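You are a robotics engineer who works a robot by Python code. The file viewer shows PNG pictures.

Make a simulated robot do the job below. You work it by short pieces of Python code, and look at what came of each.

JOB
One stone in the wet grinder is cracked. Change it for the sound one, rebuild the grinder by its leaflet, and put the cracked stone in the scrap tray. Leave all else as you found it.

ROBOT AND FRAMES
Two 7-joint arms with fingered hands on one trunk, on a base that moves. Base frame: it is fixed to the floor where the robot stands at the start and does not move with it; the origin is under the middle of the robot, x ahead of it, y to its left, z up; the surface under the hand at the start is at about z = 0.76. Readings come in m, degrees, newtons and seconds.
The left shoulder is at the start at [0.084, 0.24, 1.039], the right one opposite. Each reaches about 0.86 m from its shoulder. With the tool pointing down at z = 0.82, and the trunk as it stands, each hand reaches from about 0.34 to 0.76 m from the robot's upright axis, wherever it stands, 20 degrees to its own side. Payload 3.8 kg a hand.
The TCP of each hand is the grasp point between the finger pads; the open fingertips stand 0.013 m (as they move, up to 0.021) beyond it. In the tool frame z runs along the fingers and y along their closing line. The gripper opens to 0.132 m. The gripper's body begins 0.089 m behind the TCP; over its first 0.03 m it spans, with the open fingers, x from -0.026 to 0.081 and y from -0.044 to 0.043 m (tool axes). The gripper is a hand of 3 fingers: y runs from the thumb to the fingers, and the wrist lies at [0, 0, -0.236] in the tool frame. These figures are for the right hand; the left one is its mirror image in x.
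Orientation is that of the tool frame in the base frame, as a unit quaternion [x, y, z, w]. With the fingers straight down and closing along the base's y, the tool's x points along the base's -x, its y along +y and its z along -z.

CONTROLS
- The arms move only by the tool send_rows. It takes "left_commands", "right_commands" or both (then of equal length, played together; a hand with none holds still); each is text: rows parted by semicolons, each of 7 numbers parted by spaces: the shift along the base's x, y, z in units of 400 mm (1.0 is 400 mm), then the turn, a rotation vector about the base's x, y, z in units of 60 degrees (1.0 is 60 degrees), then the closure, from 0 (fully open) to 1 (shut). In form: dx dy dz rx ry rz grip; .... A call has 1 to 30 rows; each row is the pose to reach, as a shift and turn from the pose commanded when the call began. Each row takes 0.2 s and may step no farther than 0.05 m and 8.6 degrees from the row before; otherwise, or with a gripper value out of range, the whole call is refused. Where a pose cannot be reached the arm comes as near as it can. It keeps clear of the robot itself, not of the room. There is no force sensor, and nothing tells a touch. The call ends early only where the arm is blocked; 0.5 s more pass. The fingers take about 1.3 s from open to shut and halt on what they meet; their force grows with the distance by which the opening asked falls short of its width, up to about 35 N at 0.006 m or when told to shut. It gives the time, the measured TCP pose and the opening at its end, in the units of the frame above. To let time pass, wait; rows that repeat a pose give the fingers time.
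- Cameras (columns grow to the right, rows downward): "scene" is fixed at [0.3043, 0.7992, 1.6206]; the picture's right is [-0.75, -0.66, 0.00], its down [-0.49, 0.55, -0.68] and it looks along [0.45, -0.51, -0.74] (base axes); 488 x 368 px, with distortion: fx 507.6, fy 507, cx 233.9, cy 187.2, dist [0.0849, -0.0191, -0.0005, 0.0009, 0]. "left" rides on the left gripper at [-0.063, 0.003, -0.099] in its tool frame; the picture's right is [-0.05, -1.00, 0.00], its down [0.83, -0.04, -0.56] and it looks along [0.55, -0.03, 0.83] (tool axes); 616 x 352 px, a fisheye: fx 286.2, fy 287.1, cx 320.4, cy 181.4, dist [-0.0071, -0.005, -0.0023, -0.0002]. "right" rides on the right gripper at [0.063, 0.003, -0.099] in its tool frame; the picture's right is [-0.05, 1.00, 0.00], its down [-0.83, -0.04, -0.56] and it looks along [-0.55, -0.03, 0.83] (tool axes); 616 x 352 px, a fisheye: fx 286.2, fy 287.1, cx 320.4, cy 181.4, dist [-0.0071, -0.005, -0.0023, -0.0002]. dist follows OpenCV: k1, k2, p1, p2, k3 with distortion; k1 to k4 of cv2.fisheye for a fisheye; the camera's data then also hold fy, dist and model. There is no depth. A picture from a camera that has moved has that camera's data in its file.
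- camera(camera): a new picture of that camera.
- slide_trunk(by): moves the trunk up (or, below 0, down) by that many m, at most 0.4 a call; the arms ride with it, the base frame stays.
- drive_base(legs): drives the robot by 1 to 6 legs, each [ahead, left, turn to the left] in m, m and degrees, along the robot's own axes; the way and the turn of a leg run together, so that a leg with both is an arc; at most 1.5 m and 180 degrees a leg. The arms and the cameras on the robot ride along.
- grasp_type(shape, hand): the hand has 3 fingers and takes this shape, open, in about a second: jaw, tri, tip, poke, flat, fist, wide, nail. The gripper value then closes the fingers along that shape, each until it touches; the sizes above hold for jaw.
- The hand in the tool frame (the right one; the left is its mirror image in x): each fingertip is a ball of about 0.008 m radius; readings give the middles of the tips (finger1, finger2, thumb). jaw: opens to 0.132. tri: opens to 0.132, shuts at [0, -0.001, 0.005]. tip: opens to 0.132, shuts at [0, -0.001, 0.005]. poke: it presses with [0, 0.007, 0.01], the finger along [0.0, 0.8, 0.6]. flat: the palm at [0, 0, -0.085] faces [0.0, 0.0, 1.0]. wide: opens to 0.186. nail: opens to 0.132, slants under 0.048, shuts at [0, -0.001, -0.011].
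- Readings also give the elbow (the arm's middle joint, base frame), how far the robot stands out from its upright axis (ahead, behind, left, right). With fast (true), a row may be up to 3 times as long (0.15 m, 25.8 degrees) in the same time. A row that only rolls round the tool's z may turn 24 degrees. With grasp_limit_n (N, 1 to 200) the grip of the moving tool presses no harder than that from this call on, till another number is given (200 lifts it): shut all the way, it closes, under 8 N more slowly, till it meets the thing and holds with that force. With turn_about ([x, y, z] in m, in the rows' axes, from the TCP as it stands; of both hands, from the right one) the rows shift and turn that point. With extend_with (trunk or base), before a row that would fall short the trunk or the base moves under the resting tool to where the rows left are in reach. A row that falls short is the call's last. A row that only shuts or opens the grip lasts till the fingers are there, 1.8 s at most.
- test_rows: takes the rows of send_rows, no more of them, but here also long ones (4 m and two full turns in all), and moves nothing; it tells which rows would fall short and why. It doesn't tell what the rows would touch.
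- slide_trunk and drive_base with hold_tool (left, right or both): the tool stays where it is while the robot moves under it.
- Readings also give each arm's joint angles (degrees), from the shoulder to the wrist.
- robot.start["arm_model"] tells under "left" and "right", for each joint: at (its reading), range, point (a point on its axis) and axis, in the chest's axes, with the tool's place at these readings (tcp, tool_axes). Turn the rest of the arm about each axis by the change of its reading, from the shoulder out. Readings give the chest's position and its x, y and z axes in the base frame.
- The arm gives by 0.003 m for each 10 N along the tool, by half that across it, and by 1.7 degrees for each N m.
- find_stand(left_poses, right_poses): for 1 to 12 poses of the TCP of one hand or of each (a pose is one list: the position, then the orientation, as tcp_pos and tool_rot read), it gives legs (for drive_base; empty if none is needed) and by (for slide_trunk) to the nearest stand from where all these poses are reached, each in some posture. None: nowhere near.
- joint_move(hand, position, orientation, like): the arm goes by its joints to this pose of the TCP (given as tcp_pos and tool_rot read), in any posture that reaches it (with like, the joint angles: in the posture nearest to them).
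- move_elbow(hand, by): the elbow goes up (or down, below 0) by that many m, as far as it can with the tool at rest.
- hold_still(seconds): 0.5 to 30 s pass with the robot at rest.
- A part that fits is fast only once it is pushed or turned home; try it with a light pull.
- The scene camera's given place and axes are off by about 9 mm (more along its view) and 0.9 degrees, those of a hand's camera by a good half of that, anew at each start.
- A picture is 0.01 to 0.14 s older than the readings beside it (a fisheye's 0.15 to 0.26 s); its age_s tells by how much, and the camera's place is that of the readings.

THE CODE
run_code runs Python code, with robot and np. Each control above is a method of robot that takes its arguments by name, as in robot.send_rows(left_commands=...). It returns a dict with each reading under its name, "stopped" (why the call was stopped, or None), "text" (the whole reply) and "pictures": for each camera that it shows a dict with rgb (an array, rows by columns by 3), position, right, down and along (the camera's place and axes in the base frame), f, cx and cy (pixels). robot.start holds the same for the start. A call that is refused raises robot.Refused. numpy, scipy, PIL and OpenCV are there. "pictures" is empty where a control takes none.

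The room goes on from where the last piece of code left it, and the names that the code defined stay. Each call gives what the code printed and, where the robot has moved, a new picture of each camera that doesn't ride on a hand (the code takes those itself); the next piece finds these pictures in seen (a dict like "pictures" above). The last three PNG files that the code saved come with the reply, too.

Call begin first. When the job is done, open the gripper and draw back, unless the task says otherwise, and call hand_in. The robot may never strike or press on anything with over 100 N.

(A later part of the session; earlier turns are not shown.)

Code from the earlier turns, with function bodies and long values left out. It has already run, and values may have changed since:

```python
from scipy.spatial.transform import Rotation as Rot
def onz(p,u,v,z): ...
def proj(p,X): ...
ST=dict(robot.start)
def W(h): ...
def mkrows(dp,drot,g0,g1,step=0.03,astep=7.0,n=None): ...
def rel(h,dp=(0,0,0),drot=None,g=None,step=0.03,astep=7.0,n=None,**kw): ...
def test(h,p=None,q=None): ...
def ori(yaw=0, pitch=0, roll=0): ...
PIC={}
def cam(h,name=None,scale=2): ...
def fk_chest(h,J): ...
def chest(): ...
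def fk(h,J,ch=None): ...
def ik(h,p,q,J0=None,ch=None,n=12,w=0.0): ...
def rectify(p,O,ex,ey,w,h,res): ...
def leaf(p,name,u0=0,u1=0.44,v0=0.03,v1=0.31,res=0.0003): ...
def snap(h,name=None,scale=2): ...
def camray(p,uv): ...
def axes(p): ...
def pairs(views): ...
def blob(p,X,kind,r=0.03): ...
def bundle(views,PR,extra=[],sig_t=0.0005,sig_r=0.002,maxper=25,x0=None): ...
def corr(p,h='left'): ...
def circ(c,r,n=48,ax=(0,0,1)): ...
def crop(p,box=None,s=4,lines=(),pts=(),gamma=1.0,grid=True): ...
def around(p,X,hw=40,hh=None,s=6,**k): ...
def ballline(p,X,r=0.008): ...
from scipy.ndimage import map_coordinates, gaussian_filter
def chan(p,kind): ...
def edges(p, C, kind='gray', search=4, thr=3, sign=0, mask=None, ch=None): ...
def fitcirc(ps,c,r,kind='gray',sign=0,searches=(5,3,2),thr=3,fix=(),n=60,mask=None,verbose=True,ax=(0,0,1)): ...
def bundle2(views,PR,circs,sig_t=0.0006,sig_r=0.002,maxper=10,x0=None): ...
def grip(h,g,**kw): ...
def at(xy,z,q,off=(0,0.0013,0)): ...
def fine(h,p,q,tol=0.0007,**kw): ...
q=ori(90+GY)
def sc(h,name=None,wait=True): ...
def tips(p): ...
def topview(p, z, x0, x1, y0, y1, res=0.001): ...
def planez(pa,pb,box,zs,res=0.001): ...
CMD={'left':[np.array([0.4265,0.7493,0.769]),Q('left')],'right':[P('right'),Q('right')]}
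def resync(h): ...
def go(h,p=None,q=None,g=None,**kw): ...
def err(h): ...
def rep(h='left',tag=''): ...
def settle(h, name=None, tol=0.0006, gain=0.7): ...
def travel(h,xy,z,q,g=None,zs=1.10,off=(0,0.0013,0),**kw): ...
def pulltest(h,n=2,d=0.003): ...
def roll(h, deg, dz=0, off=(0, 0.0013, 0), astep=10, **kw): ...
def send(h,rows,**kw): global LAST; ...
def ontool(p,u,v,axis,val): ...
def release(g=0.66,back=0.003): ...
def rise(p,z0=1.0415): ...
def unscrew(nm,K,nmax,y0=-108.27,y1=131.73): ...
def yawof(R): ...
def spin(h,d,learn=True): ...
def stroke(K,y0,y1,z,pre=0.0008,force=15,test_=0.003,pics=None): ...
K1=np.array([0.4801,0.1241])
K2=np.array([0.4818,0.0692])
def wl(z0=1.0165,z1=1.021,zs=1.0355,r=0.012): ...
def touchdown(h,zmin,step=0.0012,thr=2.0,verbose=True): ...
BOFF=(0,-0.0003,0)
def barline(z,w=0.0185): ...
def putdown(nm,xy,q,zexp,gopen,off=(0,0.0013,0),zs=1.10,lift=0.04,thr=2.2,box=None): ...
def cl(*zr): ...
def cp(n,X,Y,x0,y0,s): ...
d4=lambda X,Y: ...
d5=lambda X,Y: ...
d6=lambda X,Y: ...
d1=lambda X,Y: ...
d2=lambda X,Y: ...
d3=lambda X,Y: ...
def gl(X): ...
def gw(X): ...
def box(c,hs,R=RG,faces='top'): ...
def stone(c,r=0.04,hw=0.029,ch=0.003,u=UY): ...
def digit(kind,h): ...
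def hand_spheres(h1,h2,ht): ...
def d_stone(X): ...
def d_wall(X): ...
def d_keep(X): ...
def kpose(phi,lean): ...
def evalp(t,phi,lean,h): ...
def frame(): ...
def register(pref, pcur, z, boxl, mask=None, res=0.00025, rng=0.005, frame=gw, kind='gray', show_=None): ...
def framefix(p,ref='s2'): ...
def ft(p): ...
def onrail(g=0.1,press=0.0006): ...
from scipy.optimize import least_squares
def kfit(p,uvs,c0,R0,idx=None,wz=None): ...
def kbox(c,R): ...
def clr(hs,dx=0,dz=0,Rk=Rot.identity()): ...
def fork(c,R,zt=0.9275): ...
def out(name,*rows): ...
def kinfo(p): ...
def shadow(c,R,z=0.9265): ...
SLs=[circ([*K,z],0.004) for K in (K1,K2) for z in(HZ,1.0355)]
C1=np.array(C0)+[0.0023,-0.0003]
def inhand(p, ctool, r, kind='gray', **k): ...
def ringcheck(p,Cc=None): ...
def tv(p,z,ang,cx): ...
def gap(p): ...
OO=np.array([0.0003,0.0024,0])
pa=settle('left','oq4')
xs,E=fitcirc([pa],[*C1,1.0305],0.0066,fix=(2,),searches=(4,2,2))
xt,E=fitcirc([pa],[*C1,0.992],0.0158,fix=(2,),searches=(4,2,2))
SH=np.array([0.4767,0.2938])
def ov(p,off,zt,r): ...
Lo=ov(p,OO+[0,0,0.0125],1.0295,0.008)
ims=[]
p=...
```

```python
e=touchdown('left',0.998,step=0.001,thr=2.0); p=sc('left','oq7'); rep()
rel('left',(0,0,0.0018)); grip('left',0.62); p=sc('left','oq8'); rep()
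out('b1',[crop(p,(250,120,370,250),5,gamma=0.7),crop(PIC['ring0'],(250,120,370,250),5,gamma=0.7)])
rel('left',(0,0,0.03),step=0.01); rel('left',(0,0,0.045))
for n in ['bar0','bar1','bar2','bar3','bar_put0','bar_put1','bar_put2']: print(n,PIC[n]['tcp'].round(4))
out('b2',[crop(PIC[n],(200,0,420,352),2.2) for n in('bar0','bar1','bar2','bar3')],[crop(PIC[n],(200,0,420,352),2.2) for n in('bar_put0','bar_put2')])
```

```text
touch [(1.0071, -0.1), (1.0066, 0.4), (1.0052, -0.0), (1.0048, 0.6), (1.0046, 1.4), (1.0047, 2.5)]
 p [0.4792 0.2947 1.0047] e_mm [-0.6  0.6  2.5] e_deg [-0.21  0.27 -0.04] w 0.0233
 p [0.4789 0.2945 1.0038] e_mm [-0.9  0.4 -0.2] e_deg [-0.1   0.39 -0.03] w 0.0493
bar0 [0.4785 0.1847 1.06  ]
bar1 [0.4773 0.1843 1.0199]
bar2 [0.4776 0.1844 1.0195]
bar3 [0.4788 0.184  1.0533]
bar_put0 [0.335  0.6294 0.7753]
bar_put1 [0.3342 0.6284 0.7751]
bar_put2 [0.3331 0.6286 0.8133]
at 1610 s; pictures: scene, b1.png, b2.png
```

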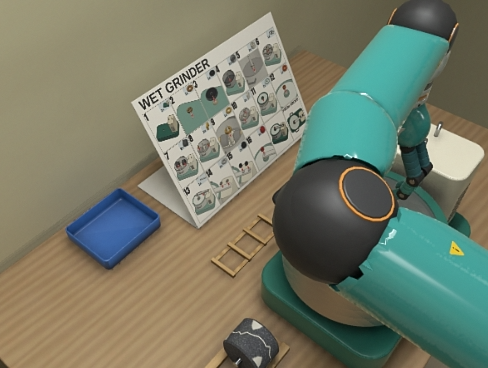

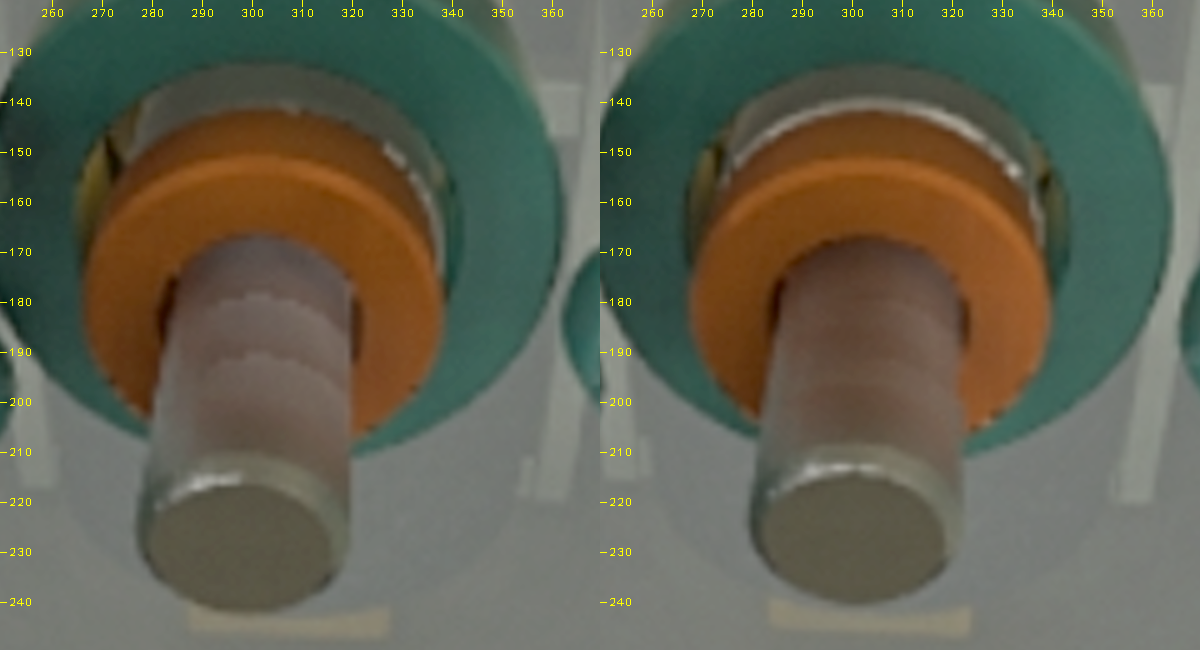

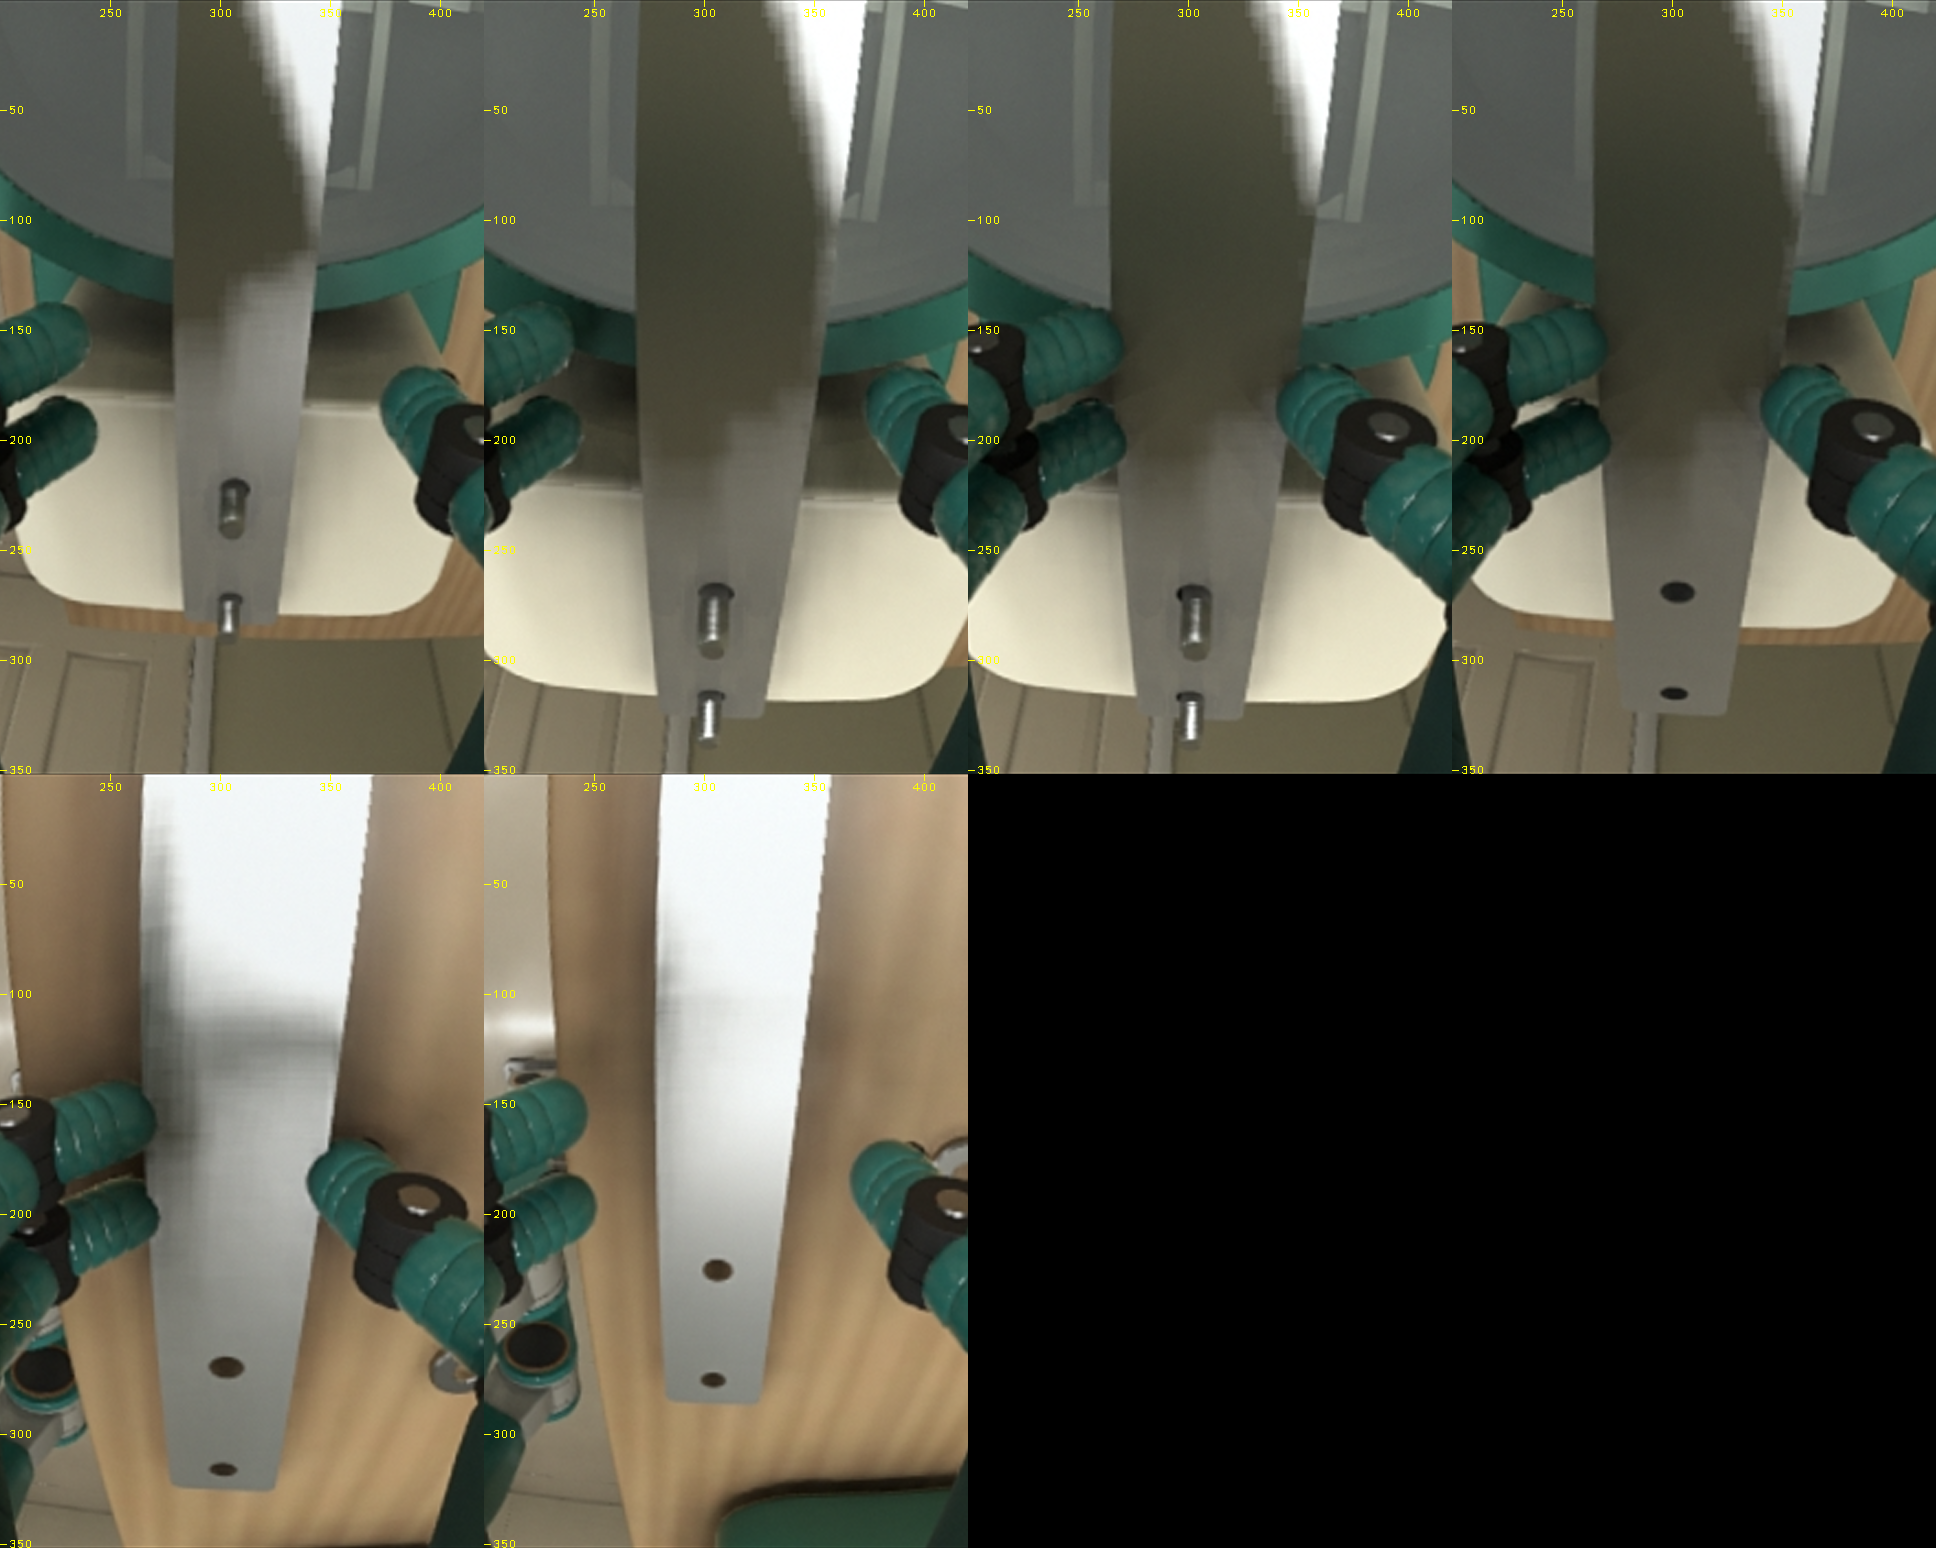

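```python
for nm,xy,z in(('bar',(0.4778,0.1843),1.0195),('K1',K1,1.015),('K2',K2,1.015)):
    print(nm); test('left',at(xy,z,q),q)
go('left',at((0.478,0.1843),1.075,q,BOFF),q,g=0.55); p=settle('left','st0'); rep(); print(ST['left_joint angles'],ST['chest position'])
go('left',at((0.478,0.1843),1.053,q,BOFF),q); p2=settle('left','st1'); rep(); print(ST['left_joint angles'],ST['chest position'])
go('left',at((0.478,0.1843),1.075,q,BOFF),q)
out('b1',[around(p_,[0.481,0.1,1.02],30,45,s=8,lines=SLs) for p_ in(p,p2)]+[around(PIC['bar0'],[0.481,0.1,1.02],30,45,s=8,lines=SLs)])
print(robot.start['arm_model']['left'])
```

```text
bar
every row is in reach
left fingertips at the last pose, as now bent (base frame): [[0.446, 0.195, 1.015], [0.447, 0.171, 1.015], [0.514, 0.185, 1.016]]
K1
every row is in reach
left fingertips at the last pose, as now bent (base frame): [[0.449, 0.135, 1.01], [0.45, 0.111, 1.01], [0.516, 0.125, 1.012]]
K2
every row is in reach
left fingertips at the last pose, as now bent (base frame): [[0.45, 0.08, 1.01], [0.451, 0.056, 1.01], [0.518, 0.07, 1.012]]
 p [0.4778 0.1841 1.0742] e_mm [ 0.1 -0.2 -0.8] e_deg [ 0.18 -0.    0.05] w 0.059
[122.2, 30.8, -81.8, 88.5, -66.7, 86.6, 84.3] [0.0707, 0.2496, 1.1708]
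 p [0.4777 0.1839 1.0522] e_mm [-0.  -0.4 -0.8] e_deg [ 0.13 -0.    0.03] w 0.059
[120.6, 30.3, -82.9, 89.9, -68.4, 84.5, 85.3] [0.0708, 0.2497, 1.1708]
{'at': [59.49, 144.44, -35.78, 99.3, -44.0, 87.98, -95.12], 'range': [[-66.0, 170.0], [-23.0, 147.0], [-147.0, 147.0], [2.0, 144.0], [-164.0, 164.0], [-115.0, 115.0], [-172.0, 172.0]], 'point': [[0.02, 0.1739, 0.0], [0.0376, 0.2399, 0.0096], [-0.0129, 0.3047, 0.0607], [-0.1065, 0.4618, 0.1963], [-0.0335, 0.4909, 0.2575], [0.1459, 0.5092, 0.3494], [0.1727, 0.5093, 0.3014]], 'axis': [[0.0, -0.9553, -0.2955], [0.5077, -0.2546, 0.8231], [0.5216, -0.6696, -0.5288], [0.2595, 0.7149, -0.6493], [-0.8864, -0.0905, -0.4539], [-0.0796, 0.9959, -0.0432], [-0.487, -0.0011, 0.8734]], 'slides': [False, False, False, False, False, False, False], 'tcp': [0.261, 0.5095, 0.143], 'tool_axes': [[-0.8734, -0.0014, -0.487], [-0.0017, 1.0, 0.0002], [0.487, 0.0011, -0.8734]]}
at 1614 s; pictures: scene, b1.png
```

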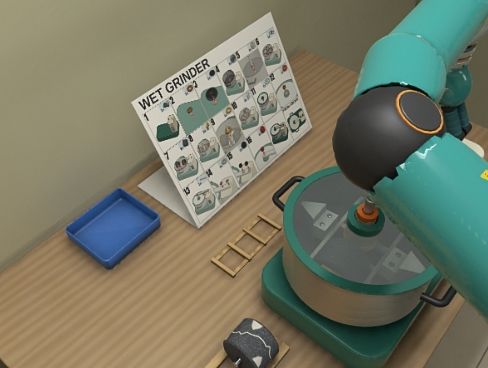

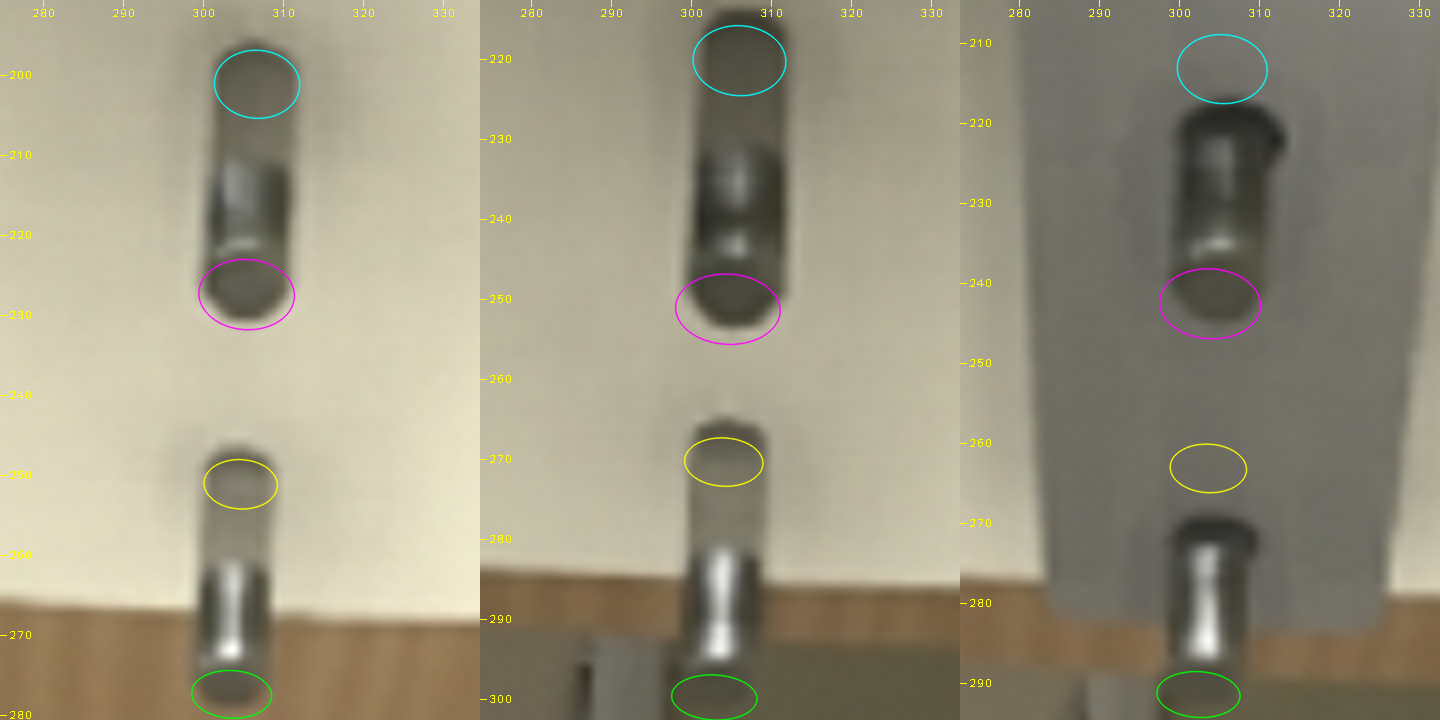

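```python
BC=(0.3345,0.6292)
travel('left',BC,0.813,q,g=0.55,zs=1.08,off=BOFF); p=settle('left','ba0'); rep()
def holes(p,z,guess):
    o=[]
    for g_ in guess:
        x,E=fitcirc([p],[*g_,z],0.005,fix=(2,3),searches=(4,3,2),n=40,verbose=False); o.append(x[:2].copy())
    return np.array(o)
def barinfo(p,z,guess,tag=''):
    H=holes(p,z,guess); d=H[0]-H[1]; print(tag,H.round(4).tolist(),'dist',round(np.linalg.norm(d),4),'ang',round(np.degrees(np.arctan2(-d[0],d[1])),2)); return H
g0=[onz(p,*uv,0.7715)[:2] for uv in((306,226),(304,276))]
H=barinfo(p,0.7715,g0); barinfo(PIC['bar_put2'],0.7715,g0,'put2')
out('b1',[crop(p,(200,0,420,352),3,lines=[circ([*h,0.7715],0.005) for h in H]),crop(p,(270,205,340,295),10,lines=[circ([*h,0.7715],0.005) for h in H])])
```

```text
p [0.3344 0.6299 0.8131] e_mm [0.2 0.7 0.1] e_deg [ 0.01 -0.08  0.1 ] w 0.0593
 [[0.3363, 0.5673], [0.3378, 0.5118]] dist 0.0555 ang 1.64
put2 [[0.3355, 0.5672], [0.3373, 0.5119]] dist 0.0553 ang 1.84
at 1622 s; pictures: scene, b1.png
```

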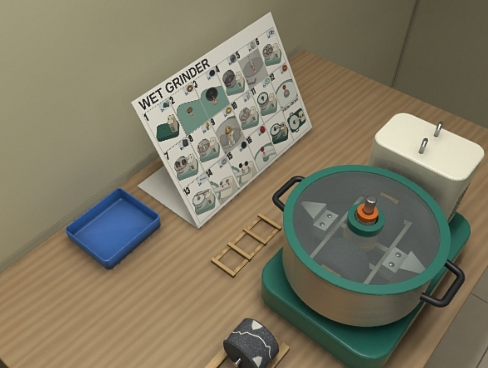

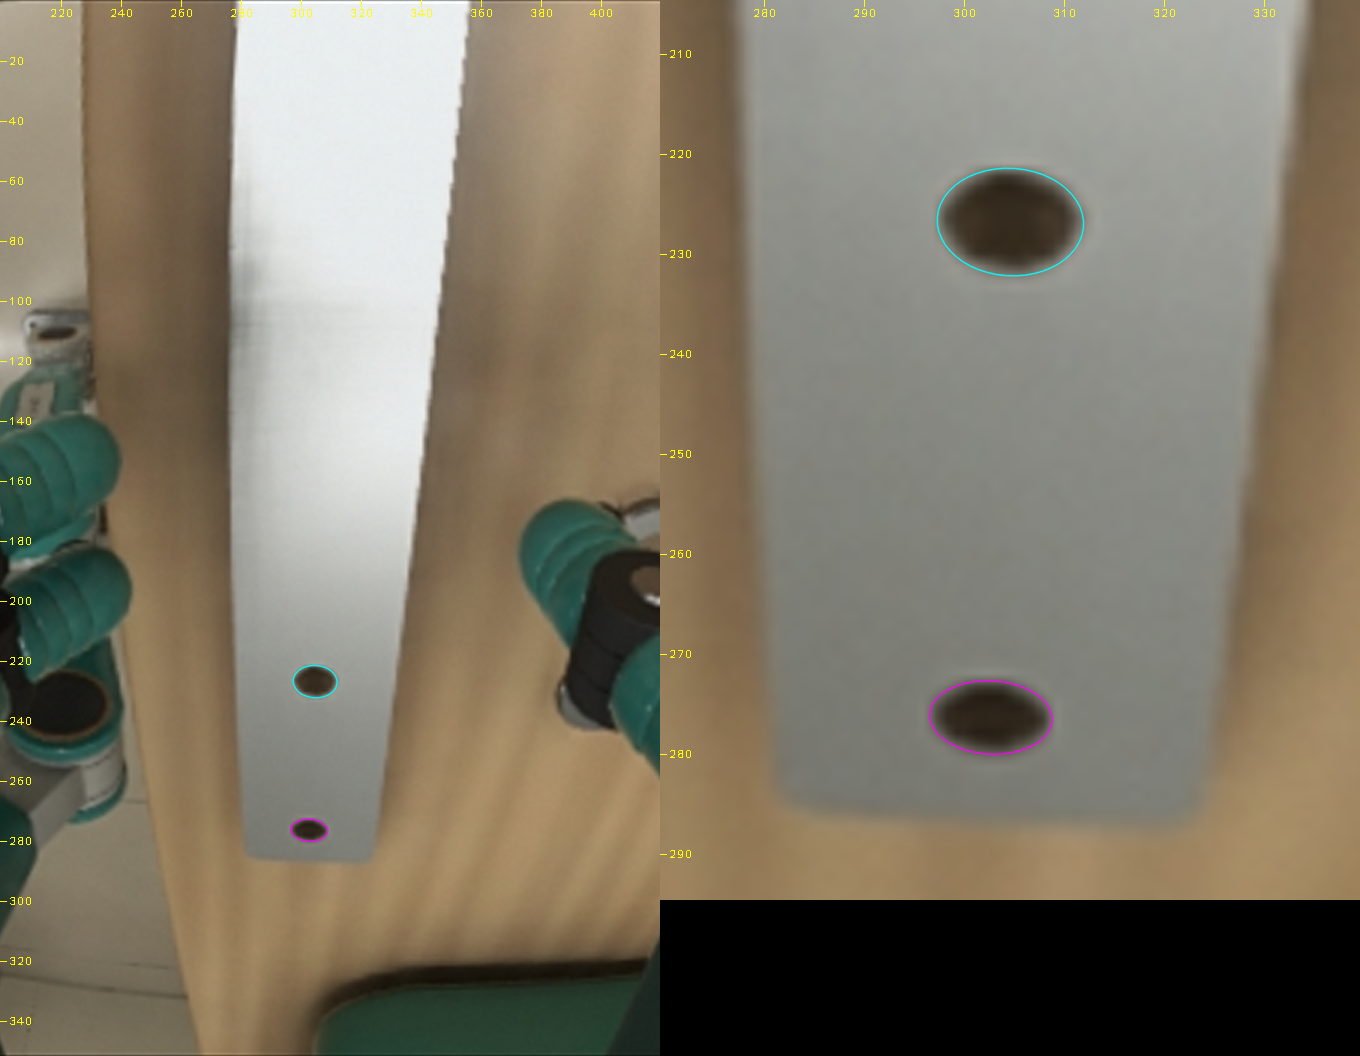

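```python
BC=(0.3346,0.6288)
go('left',at(BC,0.786,q,BOFF),q,step=0.012); settle('left'); go('left',at(BC,0.7753,q,BOFF),q,step=0.005); p=settle('left','ba1'); rep()
grip('left',1.0,grasp_limit_n=25); p=sc('left','ba2'); rep(); ft(p)
rel('left',(0,0,0.025),step=0.008); p=sc('left','ba3'); rep(); ft(p)
def holepx(p,guess=((303,269),(301,315))):
    g=np.asarray(p['rgb']).astype(float).mean(-1); o=[]
    for u,v in guess:
        for it in range(2):
            u0,v0=int(round(u)),int(round(v)); w=g[v0-9:v0+10,u0-13:u0+14]; bg=np.median(np.r_[w[0],w[-1],w[:,0],w[:,-1]]); m=np.clip((bg-w)/(bg-w.min())-0.3,0,0.4)
            vv,uu=np.mgrid[v0-9:v0+10,u0-13:u0+14]; u,v=(m*uu).sum()/m.sum(),(m*vv).sum()/m.sum()
        o.append((u,v))
    return np.array(o)
for n in('bar3','bar_put0','ba1','ba2','ba3'): print(n,holepx(PIC[n]).round(2).tolist())
out('b1',[crop(PIC[n],(200,0,420,352),2.6) for n in('ba2','ba3','bar3')])
```

```text
p [0.3343 0.6307 0.7758] e_mm [0.  1.9 0.5] e_deg [-0.01 -0.1   0.02] w 0.0593
 p [0.3344 0.6307 0.7753] e_mm [ 0.1  1.9 -0. ] e_deg [-0.01 -0.08  0.02] w 0.0306
[[-0.0117, 0.0238, 0.0049], [0.0116, 0.0244, 0.0052], [-0.0005, -0.0231, 0.0051]]
 p [0.3347 0.6298 0.8013] e_mm [0.4 1.  1. ] e_deg [-0.   -0.09  0.07] w 0.0306
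[[-0.0117, 0.0238, 0.0049], [0.0116, 0.0244, 0.0052], [-0.0005, -0.0231, 0.0051]]
bar3 [[302.11, 268.7], [300.59, 314.86]]
bar_put0 [[302.45, 269.24], [300.97, 315.69]]
ba1 [[302.73, 270.37], [301.21, 316.35]]
ba2 [[301.32, 271.02], [300.04, 316.95]]
ba3 [[301.29, 269.84], [300.03, 315.0]]
at 1631 s; pictures: scene, b1.png
```

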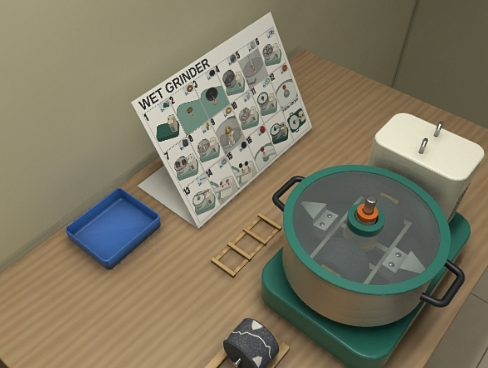

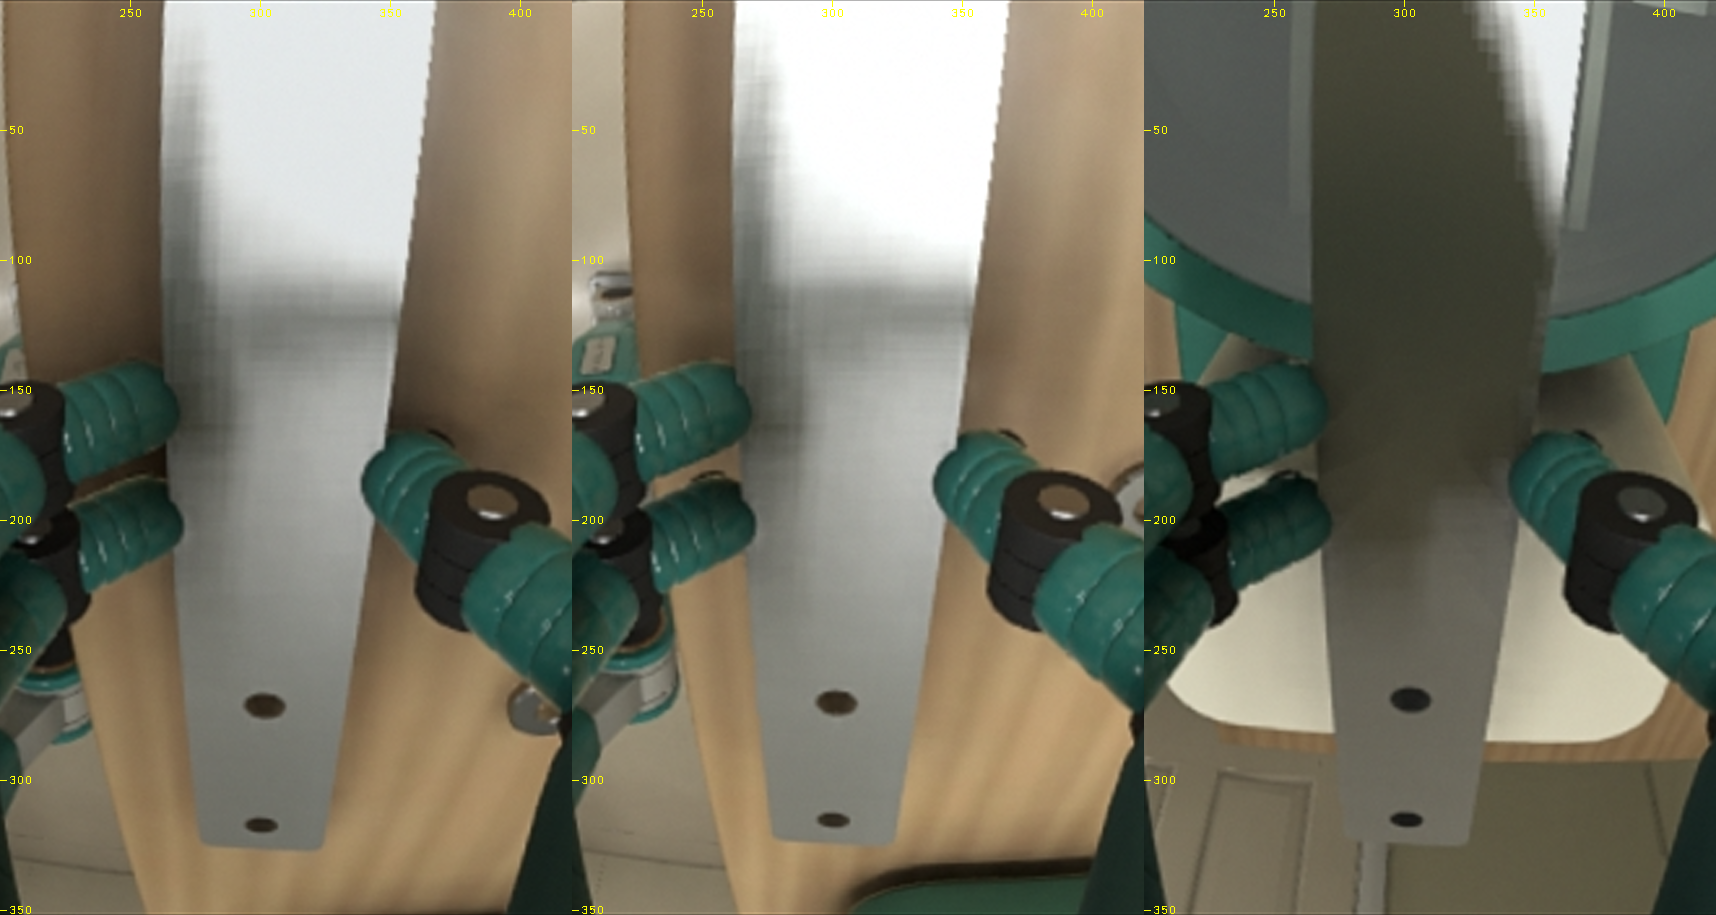

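```python
def baredges(p,vs=(5,40,80,120,225,250,280,305)):
    g=np.asarray(p['rgb']).astype(float); o=[]
    for v in vs:
        row=g[v-2:v+3].mean(0); d=np.linalg.norm(np.gradient(gaussian_filter(row,(0.7,0)),axis=0),axis=1)
        for s in(1,-1):
            X=p['tcp']+p['rot'].apply([[x,s*0.0182,0.004] for x in np.linspace(-0.08,0.14,80)]); uv=proj(p,X); u0=int(round(np.interp(v,uv[:,1],uv[:,0])))
            k=u0-4+np.argmax(d[u0-4:u0+5]); k=k+0.5*(d[k-1]-d[k+1])/(d[k-1]-2*d[k]+d[k+1]); o.append((s,k,v))
    return o
def barfit(p,H=None,verbose=True):
    H=holepx(p) if H is None else H; E=baredges(p)
    def fr(x): return np.array([x[0],x[1],x[2]]),Rot.from_euler('zy',[x[3],x[4]],degrees=True)
    def f(x):
        c,R=fr(x); r=(proj(p,p['tcp']+p['rot'].apply(c+R.apply([[0,0,0],[0.055,0,0]])))-H).ravel().tolist(); r=[2*a for a in r]
        for s,u,v in E:
            uv=proj(p,p['tcp']+p['rot'].apply(c+R.apply([[xx,s*0.018,0] for xx in np.linspace(-0.15,0.08,40)]))); r.append(np.interp(v,uv[:,1],uv[:,0])-u)
        return np.array(r)
    s=least_squares(f,[0.061,0,0.004,0,0],loss='cauchy',f_scale=0.5,x_scale=[.001,.001,.001,.3,.3])
    if verbose: print((s.x[:3]*1000).round(2),s.x[3:].round(2),'res',np.median(np.abs(s.fun)).round(2))
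    return fr(s.x)
for n in('bar3','bar_put0','ba2','ba3'): print(n,end=' '); barfit(PIC[n])
for n in('bar_put0','ba2'):
    c,R=barfit(PIC[n],verbose=False); pp=PIC[n]; print(n,(pp['tcp']+pp['rot'].apply(c)).round(4),(pp['rot']*R).apply([1,0,0]).round(4))
c,R=barfit(PIC['bar3'],verbose=False); pp=PIC['bar2']; print('bar3 in bar2 pose',[(pp['tcp']+pp['rot'].apply(c+R.apply([x,0,0]))).round(4) for x in(0,0.055,-0.17)])
print([onz(PIC['st1'],*uv,1.035).round(4) for uv in((305.3,250.3),(303.7,299))])
```

```text
bar3 [60.12  0.31  2.84] [ 0.36 -0.36] res 0.14
bar_put0 [59.97  0.09  2.35] [ 0.19 -0.01] res 0.06
ba2 [61.25  0.74  1.98] [ 0.18 -0.05] res 0.09
ba3 [61.37  0.79  2.96] [ 0.22 -0.81] res 0.07
bar_put0 [0.3367 0.5695 0.773 ] [ 0.0275 -0.9996  0.0006]
ba2 [0.3355 0.5695 0.7733] [ 0.0275 -0.9996 -0.0005]
bar3 in bar2 pose [array([0.4796, 0.1243, 1.0167]), array([0.4813, 0.0693, 1.0164]), array([0.4743, 0.2942, 1.0176])]
[array([0.4806, 0.1244, 1.035 ]), array([0.4825, 0.0695, 1.035 ])]
at 1631 s; pictures: none, as the robot has not moved
```

```python
BT=barfit(PIC['ba3'],verbose=False)
def barpose(ztop,h1=(0.4806,0.1243),ang=1.35):
    Qb=ori(90+ang)*BT[1].inv(); return np.array([*h1,ztop])-Qb.apply(BT[0]),Qb
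def barnow(p):
    c,R=barfit(p,verbose=False); X=[(p['tcp']+p['rot'].apply(c+R.apply([x,0,0]))).round(4).tolist() for x in(0,0.055,-0.17)]; print('holes',X,'inhand',(c*1000).round(1),R.as_euler('zyx',degrees=True)[:2].round(2)); return c,R
go('left',[*CMD['left'][0][:2],1.08],step=0.025)
Tb,Qb=barpose(1.075); go('left',Tb,Qb,step=0.025); p=settle('left'); BT=barnow(p)
Tb,Qb=barpose(1.057); go('left',Tb,Qb,step=0.008); p=settle('left'); barnow(p)
Tb,Qb=barpose(1.0495); go('left',Tb,Qb,step=0.004); p=settle('left','ba4',tol=0.0003); rep(); barnow(p)
s=robot.camera(camera='scene')['pictures']['scene']
out('b1',[crop(p,(170,60,450,352),3),crop(PIC['bar3'],(170,60,450,352),3)],crop(s,(330,150,430,240),7))
```

```text
holes [[0.4817, 0.1248, 1.0735], [0.4832, 0.0698, 1.0727], [0.477, 0.2947, 1.0761]] inhand [61.3  0.4  4.1] [ 0.19 -1.47]
holes [[0.4797, 0.1239, 1.0571], [0.4808, 0.0689, 1.0571], [0.4763, 0.2938, 1.0572]] inhand [61.5  0.4  4.2] [ 0.19 -1.52]
 p [0.4788 0.1863 1.0518] e_mm [-0.6  0.6 -0.2] e_deg [-0.04  0.13 -0.17] w 0.031
holes [[0.4798, 0.1247, 1.0492], [0.481, 0.0697, 1.0492], [0.4763, 0.2946, 1.0493]] inhand [61.6  0.4  4.2] [ 0.17 -1.53]
at 1645 s; pictures: scene, b1.png
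```

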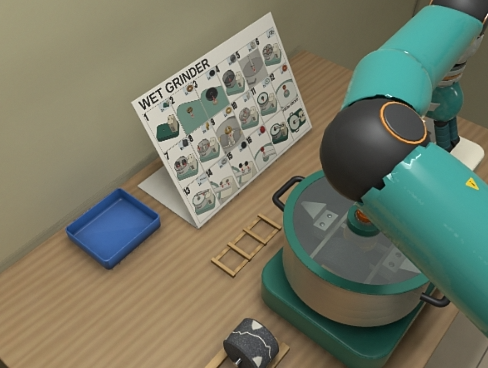

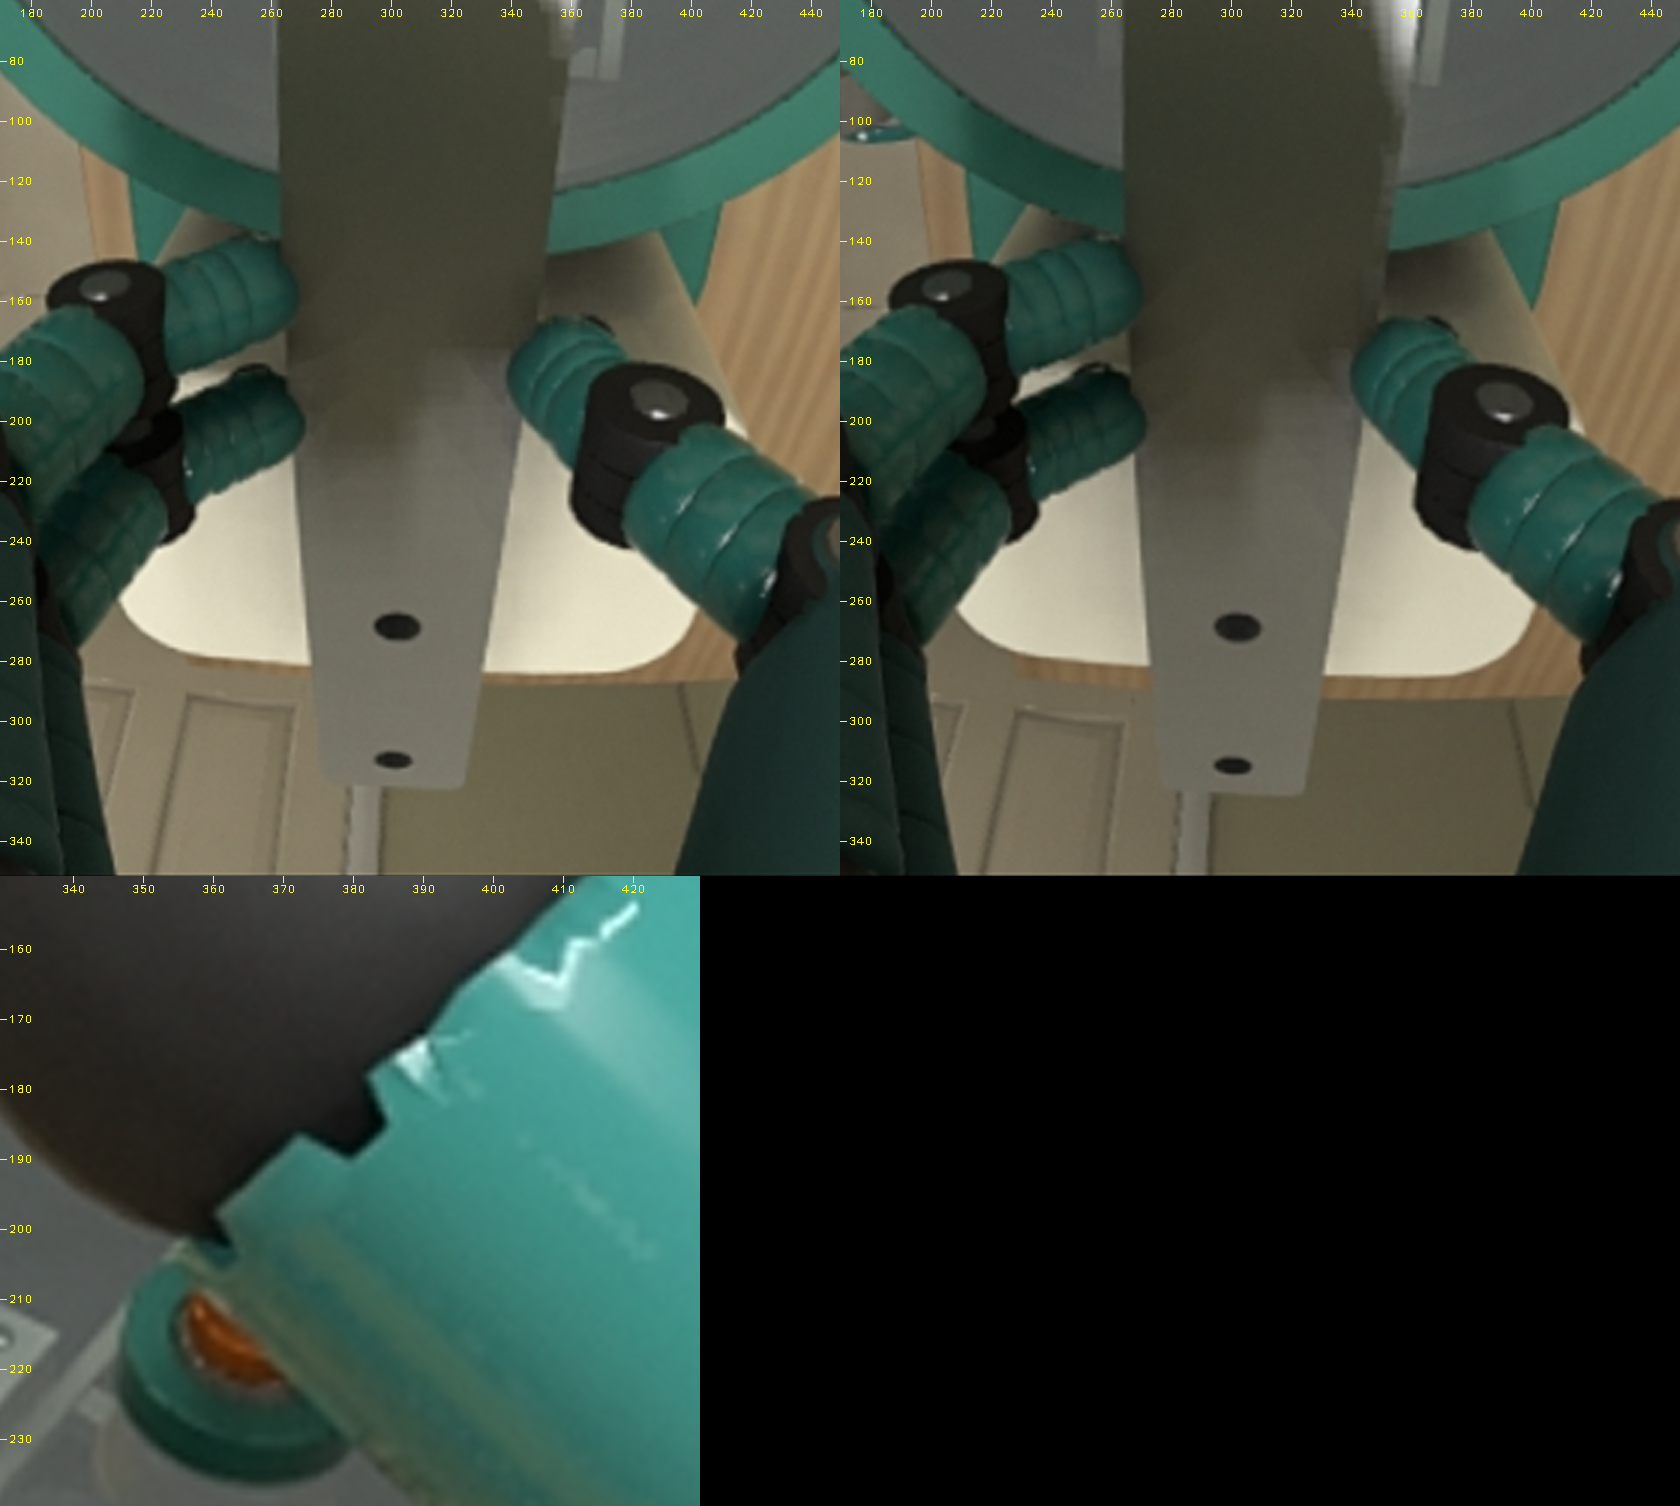

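```python
def hfix(p,ref='st1'):
    d,s=register(PIC[ref],p,1.005,(-0.09,0.09,-0.262,-0.215),mask=lambda x,y:(abs(x)>0.04)); return d,s
def barerr(p):
    d,s=hfix(p); c,R=barfit(p,verbose=False); X=np.array([(p['tcp']+p['rot'].apply(c+R.apply([x,0,0]))) for x in(0,0.055,-0.17)]); X[:,:2]-=d[:2]
    e=(X[:,:2]-np.array([[0.4806,0.1244],[0.4824,0.0694],[0.4770,0.2941]]))*1000
    print('hfix',(d[:2]*1000).round(1),round(s,2),'hole err mm',e.round(1).tolist(),'z',X[:,2].round(4),'pitch',round(R.as_euler('zyx',degrees=True)[1],2),'ez',err('left')[0][2].round(1)); return e
for n in('st0','bar0','bar3','bar2'): print(n,hfix(PIC[n]))
e=barerr(PIC['ba4'])
```

```text
st0 (array([-0.0005, -0.0013, -0.    ]), 0.8019657731056213)
bar0 (array([ 0.    , -0.0002,  0.    ]), 0.8884015679359436)
bar3 (array([ 0.    , -0.0002,  0.    ]), 0.7102710604667664)
bar2 (array([ 0.0006, -0.0022,  0.    ]), 0.585078239440918)
hfix [-0.2 -0.8] 0.75 hole err mm [[-0.6, 1.0], [-1.2, 1.0], [-0.5, 1.3]] z [1.0492 1.0492 1.0493] pitch -1.53 ez -0.2
at 1645 s; pictures: none, as the robot has not moved
```

```python
rel('left',(0.0007,-0.0007,-0.001),Rot.from_euler('z',0.1,degrees=True)); p=sc('left','ba5'); e=barerr(p); ims=[]
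for i in range(6):
    rel('left',(0,0,-0.0015)); p=sc('left','ba5'); e=barerr(p); ims.append(crop(p,(275,250,330,330),5.5,gamma=0.7))
    if barfit(p,verbose=False)[1].as_euler('zyx',degrees=True)[1]>-0.3: break
out('b1',ims)
```

```text
hfix [ 0.8 -2. ] 0.72 hole err mm [[-0.1, 1.2], [-0.8, 1.2], [0.0, 1.4]] z [1.0489 1.0488 1.0491] pitch -1.54 ez 0.5
hfix [-0.3  1. ] 0.72 hole err mm [[-0.1, -0.1], [-0.8, -0.1], [-0.0, 0.2]] z [1.0471 1.0471 1.0473] pitch -1.55 ez 0.2
hfix [-0.4 -1.8] 0.71 hole err mm [[0.2, 1.7], [-0.5, 1.7], [0.4, 2.0]] z [1.0469 1.0469 1.0471] pitch -1.55 ez 1.5
hfix [ 0.6 -1.7] 0.74 hole err mm [[0.3, 1.6], [-0.3, 1.6], [0.5, 1.9]] z [1.0447 1.0446 1.0449] pitch -1.55 ez 0.8
hfix [-0.5 -1.5] 0.75 hole err mm [[1.0, 0.4], [0.4, 0.5], [0.8, 0.7]] z [1.0435 1.0437 1.0427] pitch -1.22 ez 0.6
hfix [ 0.3 -1.7] 0.76 hole err mm [[1.0, 0.9], [0.4, 0.9], [1.2, 1.1]] z [1.0416 1.0419 1.0409] pitch -1.26 ez 0.3
hfix [-0.7 -1. ] 0.75 hole err mm [[0.5, 0.2], [-0.1, 0.2], [0.2, 0.4]] z [1.0408 1.041  1.0401] pitch -1.24 ez 0.9
at 1652 s; pictures: scene, b1.png
```

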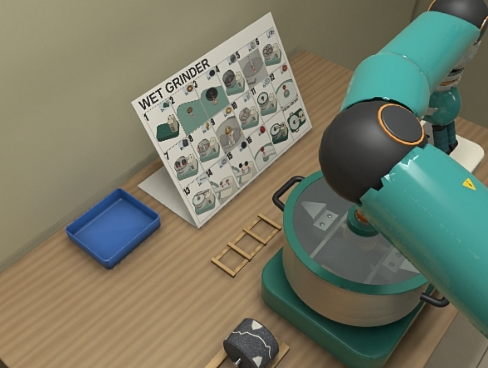

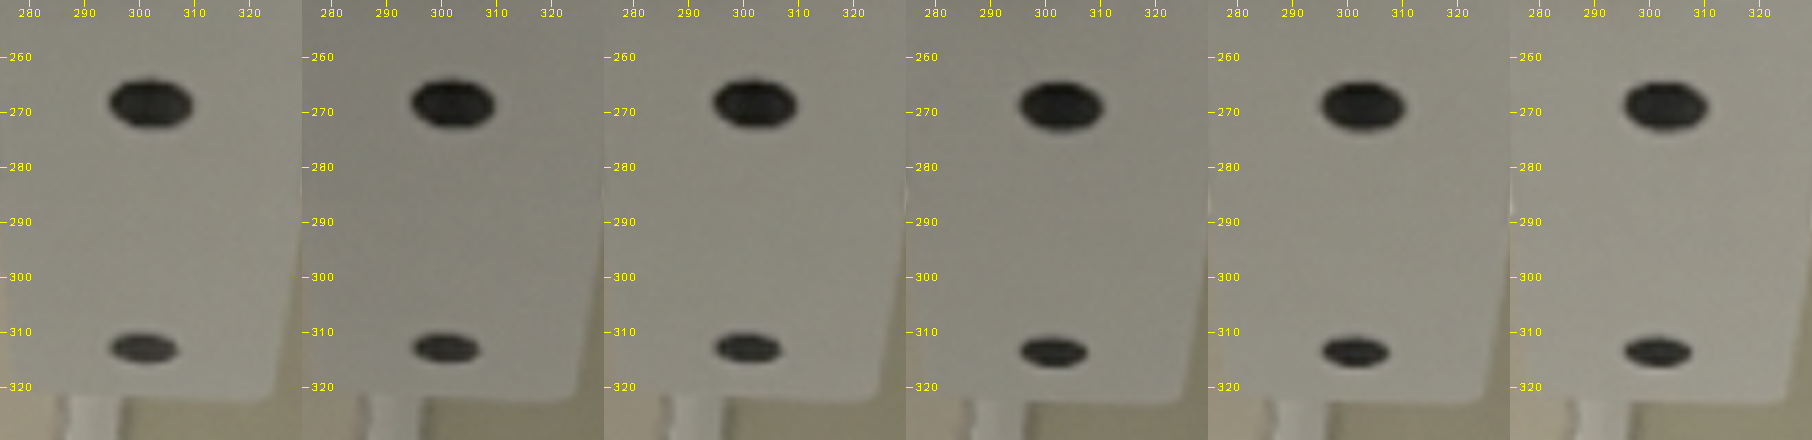

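```python
ims=[]
for i in range(6):
    rel('left',(0,0,-0.0015 if i<4 else -0.002)); p=sc('left','ba6'); 
    try: e=barerr(p)
    except Exception as ex: print(ex)
    rep(); ims.append(crop(p,(275,250,330,330),5.5,gamma=0.7))
    if err('left')[0][2]>2.5: break
out('b1',ims)
```

```text
hfix [-0.7 -1. ] 0.75 hole err mm [[0.9, 1.0], [0.2, 1.0], [1.0, 1.3]] z [1.0388 1.039  1.0383] pitch -1.36 ez 0.5
 p [0.4794 0.1858 1.041 ] e_mm [-0.7  0.8  0.5] e_deg [-0.06  0.12 -0.32] w 0.031
hfix [ 0.5 -1.5] 0.72 hole err mm [[0.6, 1.8], [-0.1, 1.8], [1.0, 2.1]] z [1.0387 1.0391 1.0374] pitch -1.13 ez 1.6
 p [0.4805 0.1863 1.0406] e_mm [0.4 1.3 1.6] e_deg [-0.08  0.07 -0.32] w 0.031
hfix [-0.2 -0.3] 0.76 hole err mm [[0.6, 1.4], [0.1, 1.5], [0.2, 1.7]] z [1.0361 1.0365 1.0351] pitch -1.08 ez 0.5
 p [0.4794 0.1864 1.038 ] e_mm [-0.7  1.4  0.5] e_deg [ 0.04  0.07 -0.29] w 0.031
hfix [ 0.3 -0.5] 0.76 hole err mm [[0.8, 1.0], [0.2, 1.0], [0.7, 1.3]] z [1.0341 1.0343 1.0335] pitch -1.29 ez 0.2
 p [0.4802 0.1859 1.0362] e_mm [0.1 0.9 0.2] e_deg [-0.02  0.09 -0.34] w 0.031
hfix [-0.5  0.5] 0.74 hole err mm [[0.7, -0.9], [0.2, -0.9], [0.4, -0.6]] z [1.0317 1.032  1.0307] pitch -1.15 ez -0.4
 p [0.4793 0.1857 1.0336] e_mm [-0.8  0.8 -0.4] e_deg [ 0.01  0.08 -0.3 ] w 0.031
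hfix [ 0.1 -2.2] 0.72 hole err mm [[0.8, 0.5], [0.3, 0.6], [0.6, 0.8]] z [1.0307 1.031  1.0298] pitch -1.16 ez 0.6
 p [0.48   0.1849 1.0326] e_mm [-0.1 -0.1  0.6] e_deg [ 0.01  0.12 -0.29] w 0.0309
at 1658 s; pictures: scene, b1.png
```

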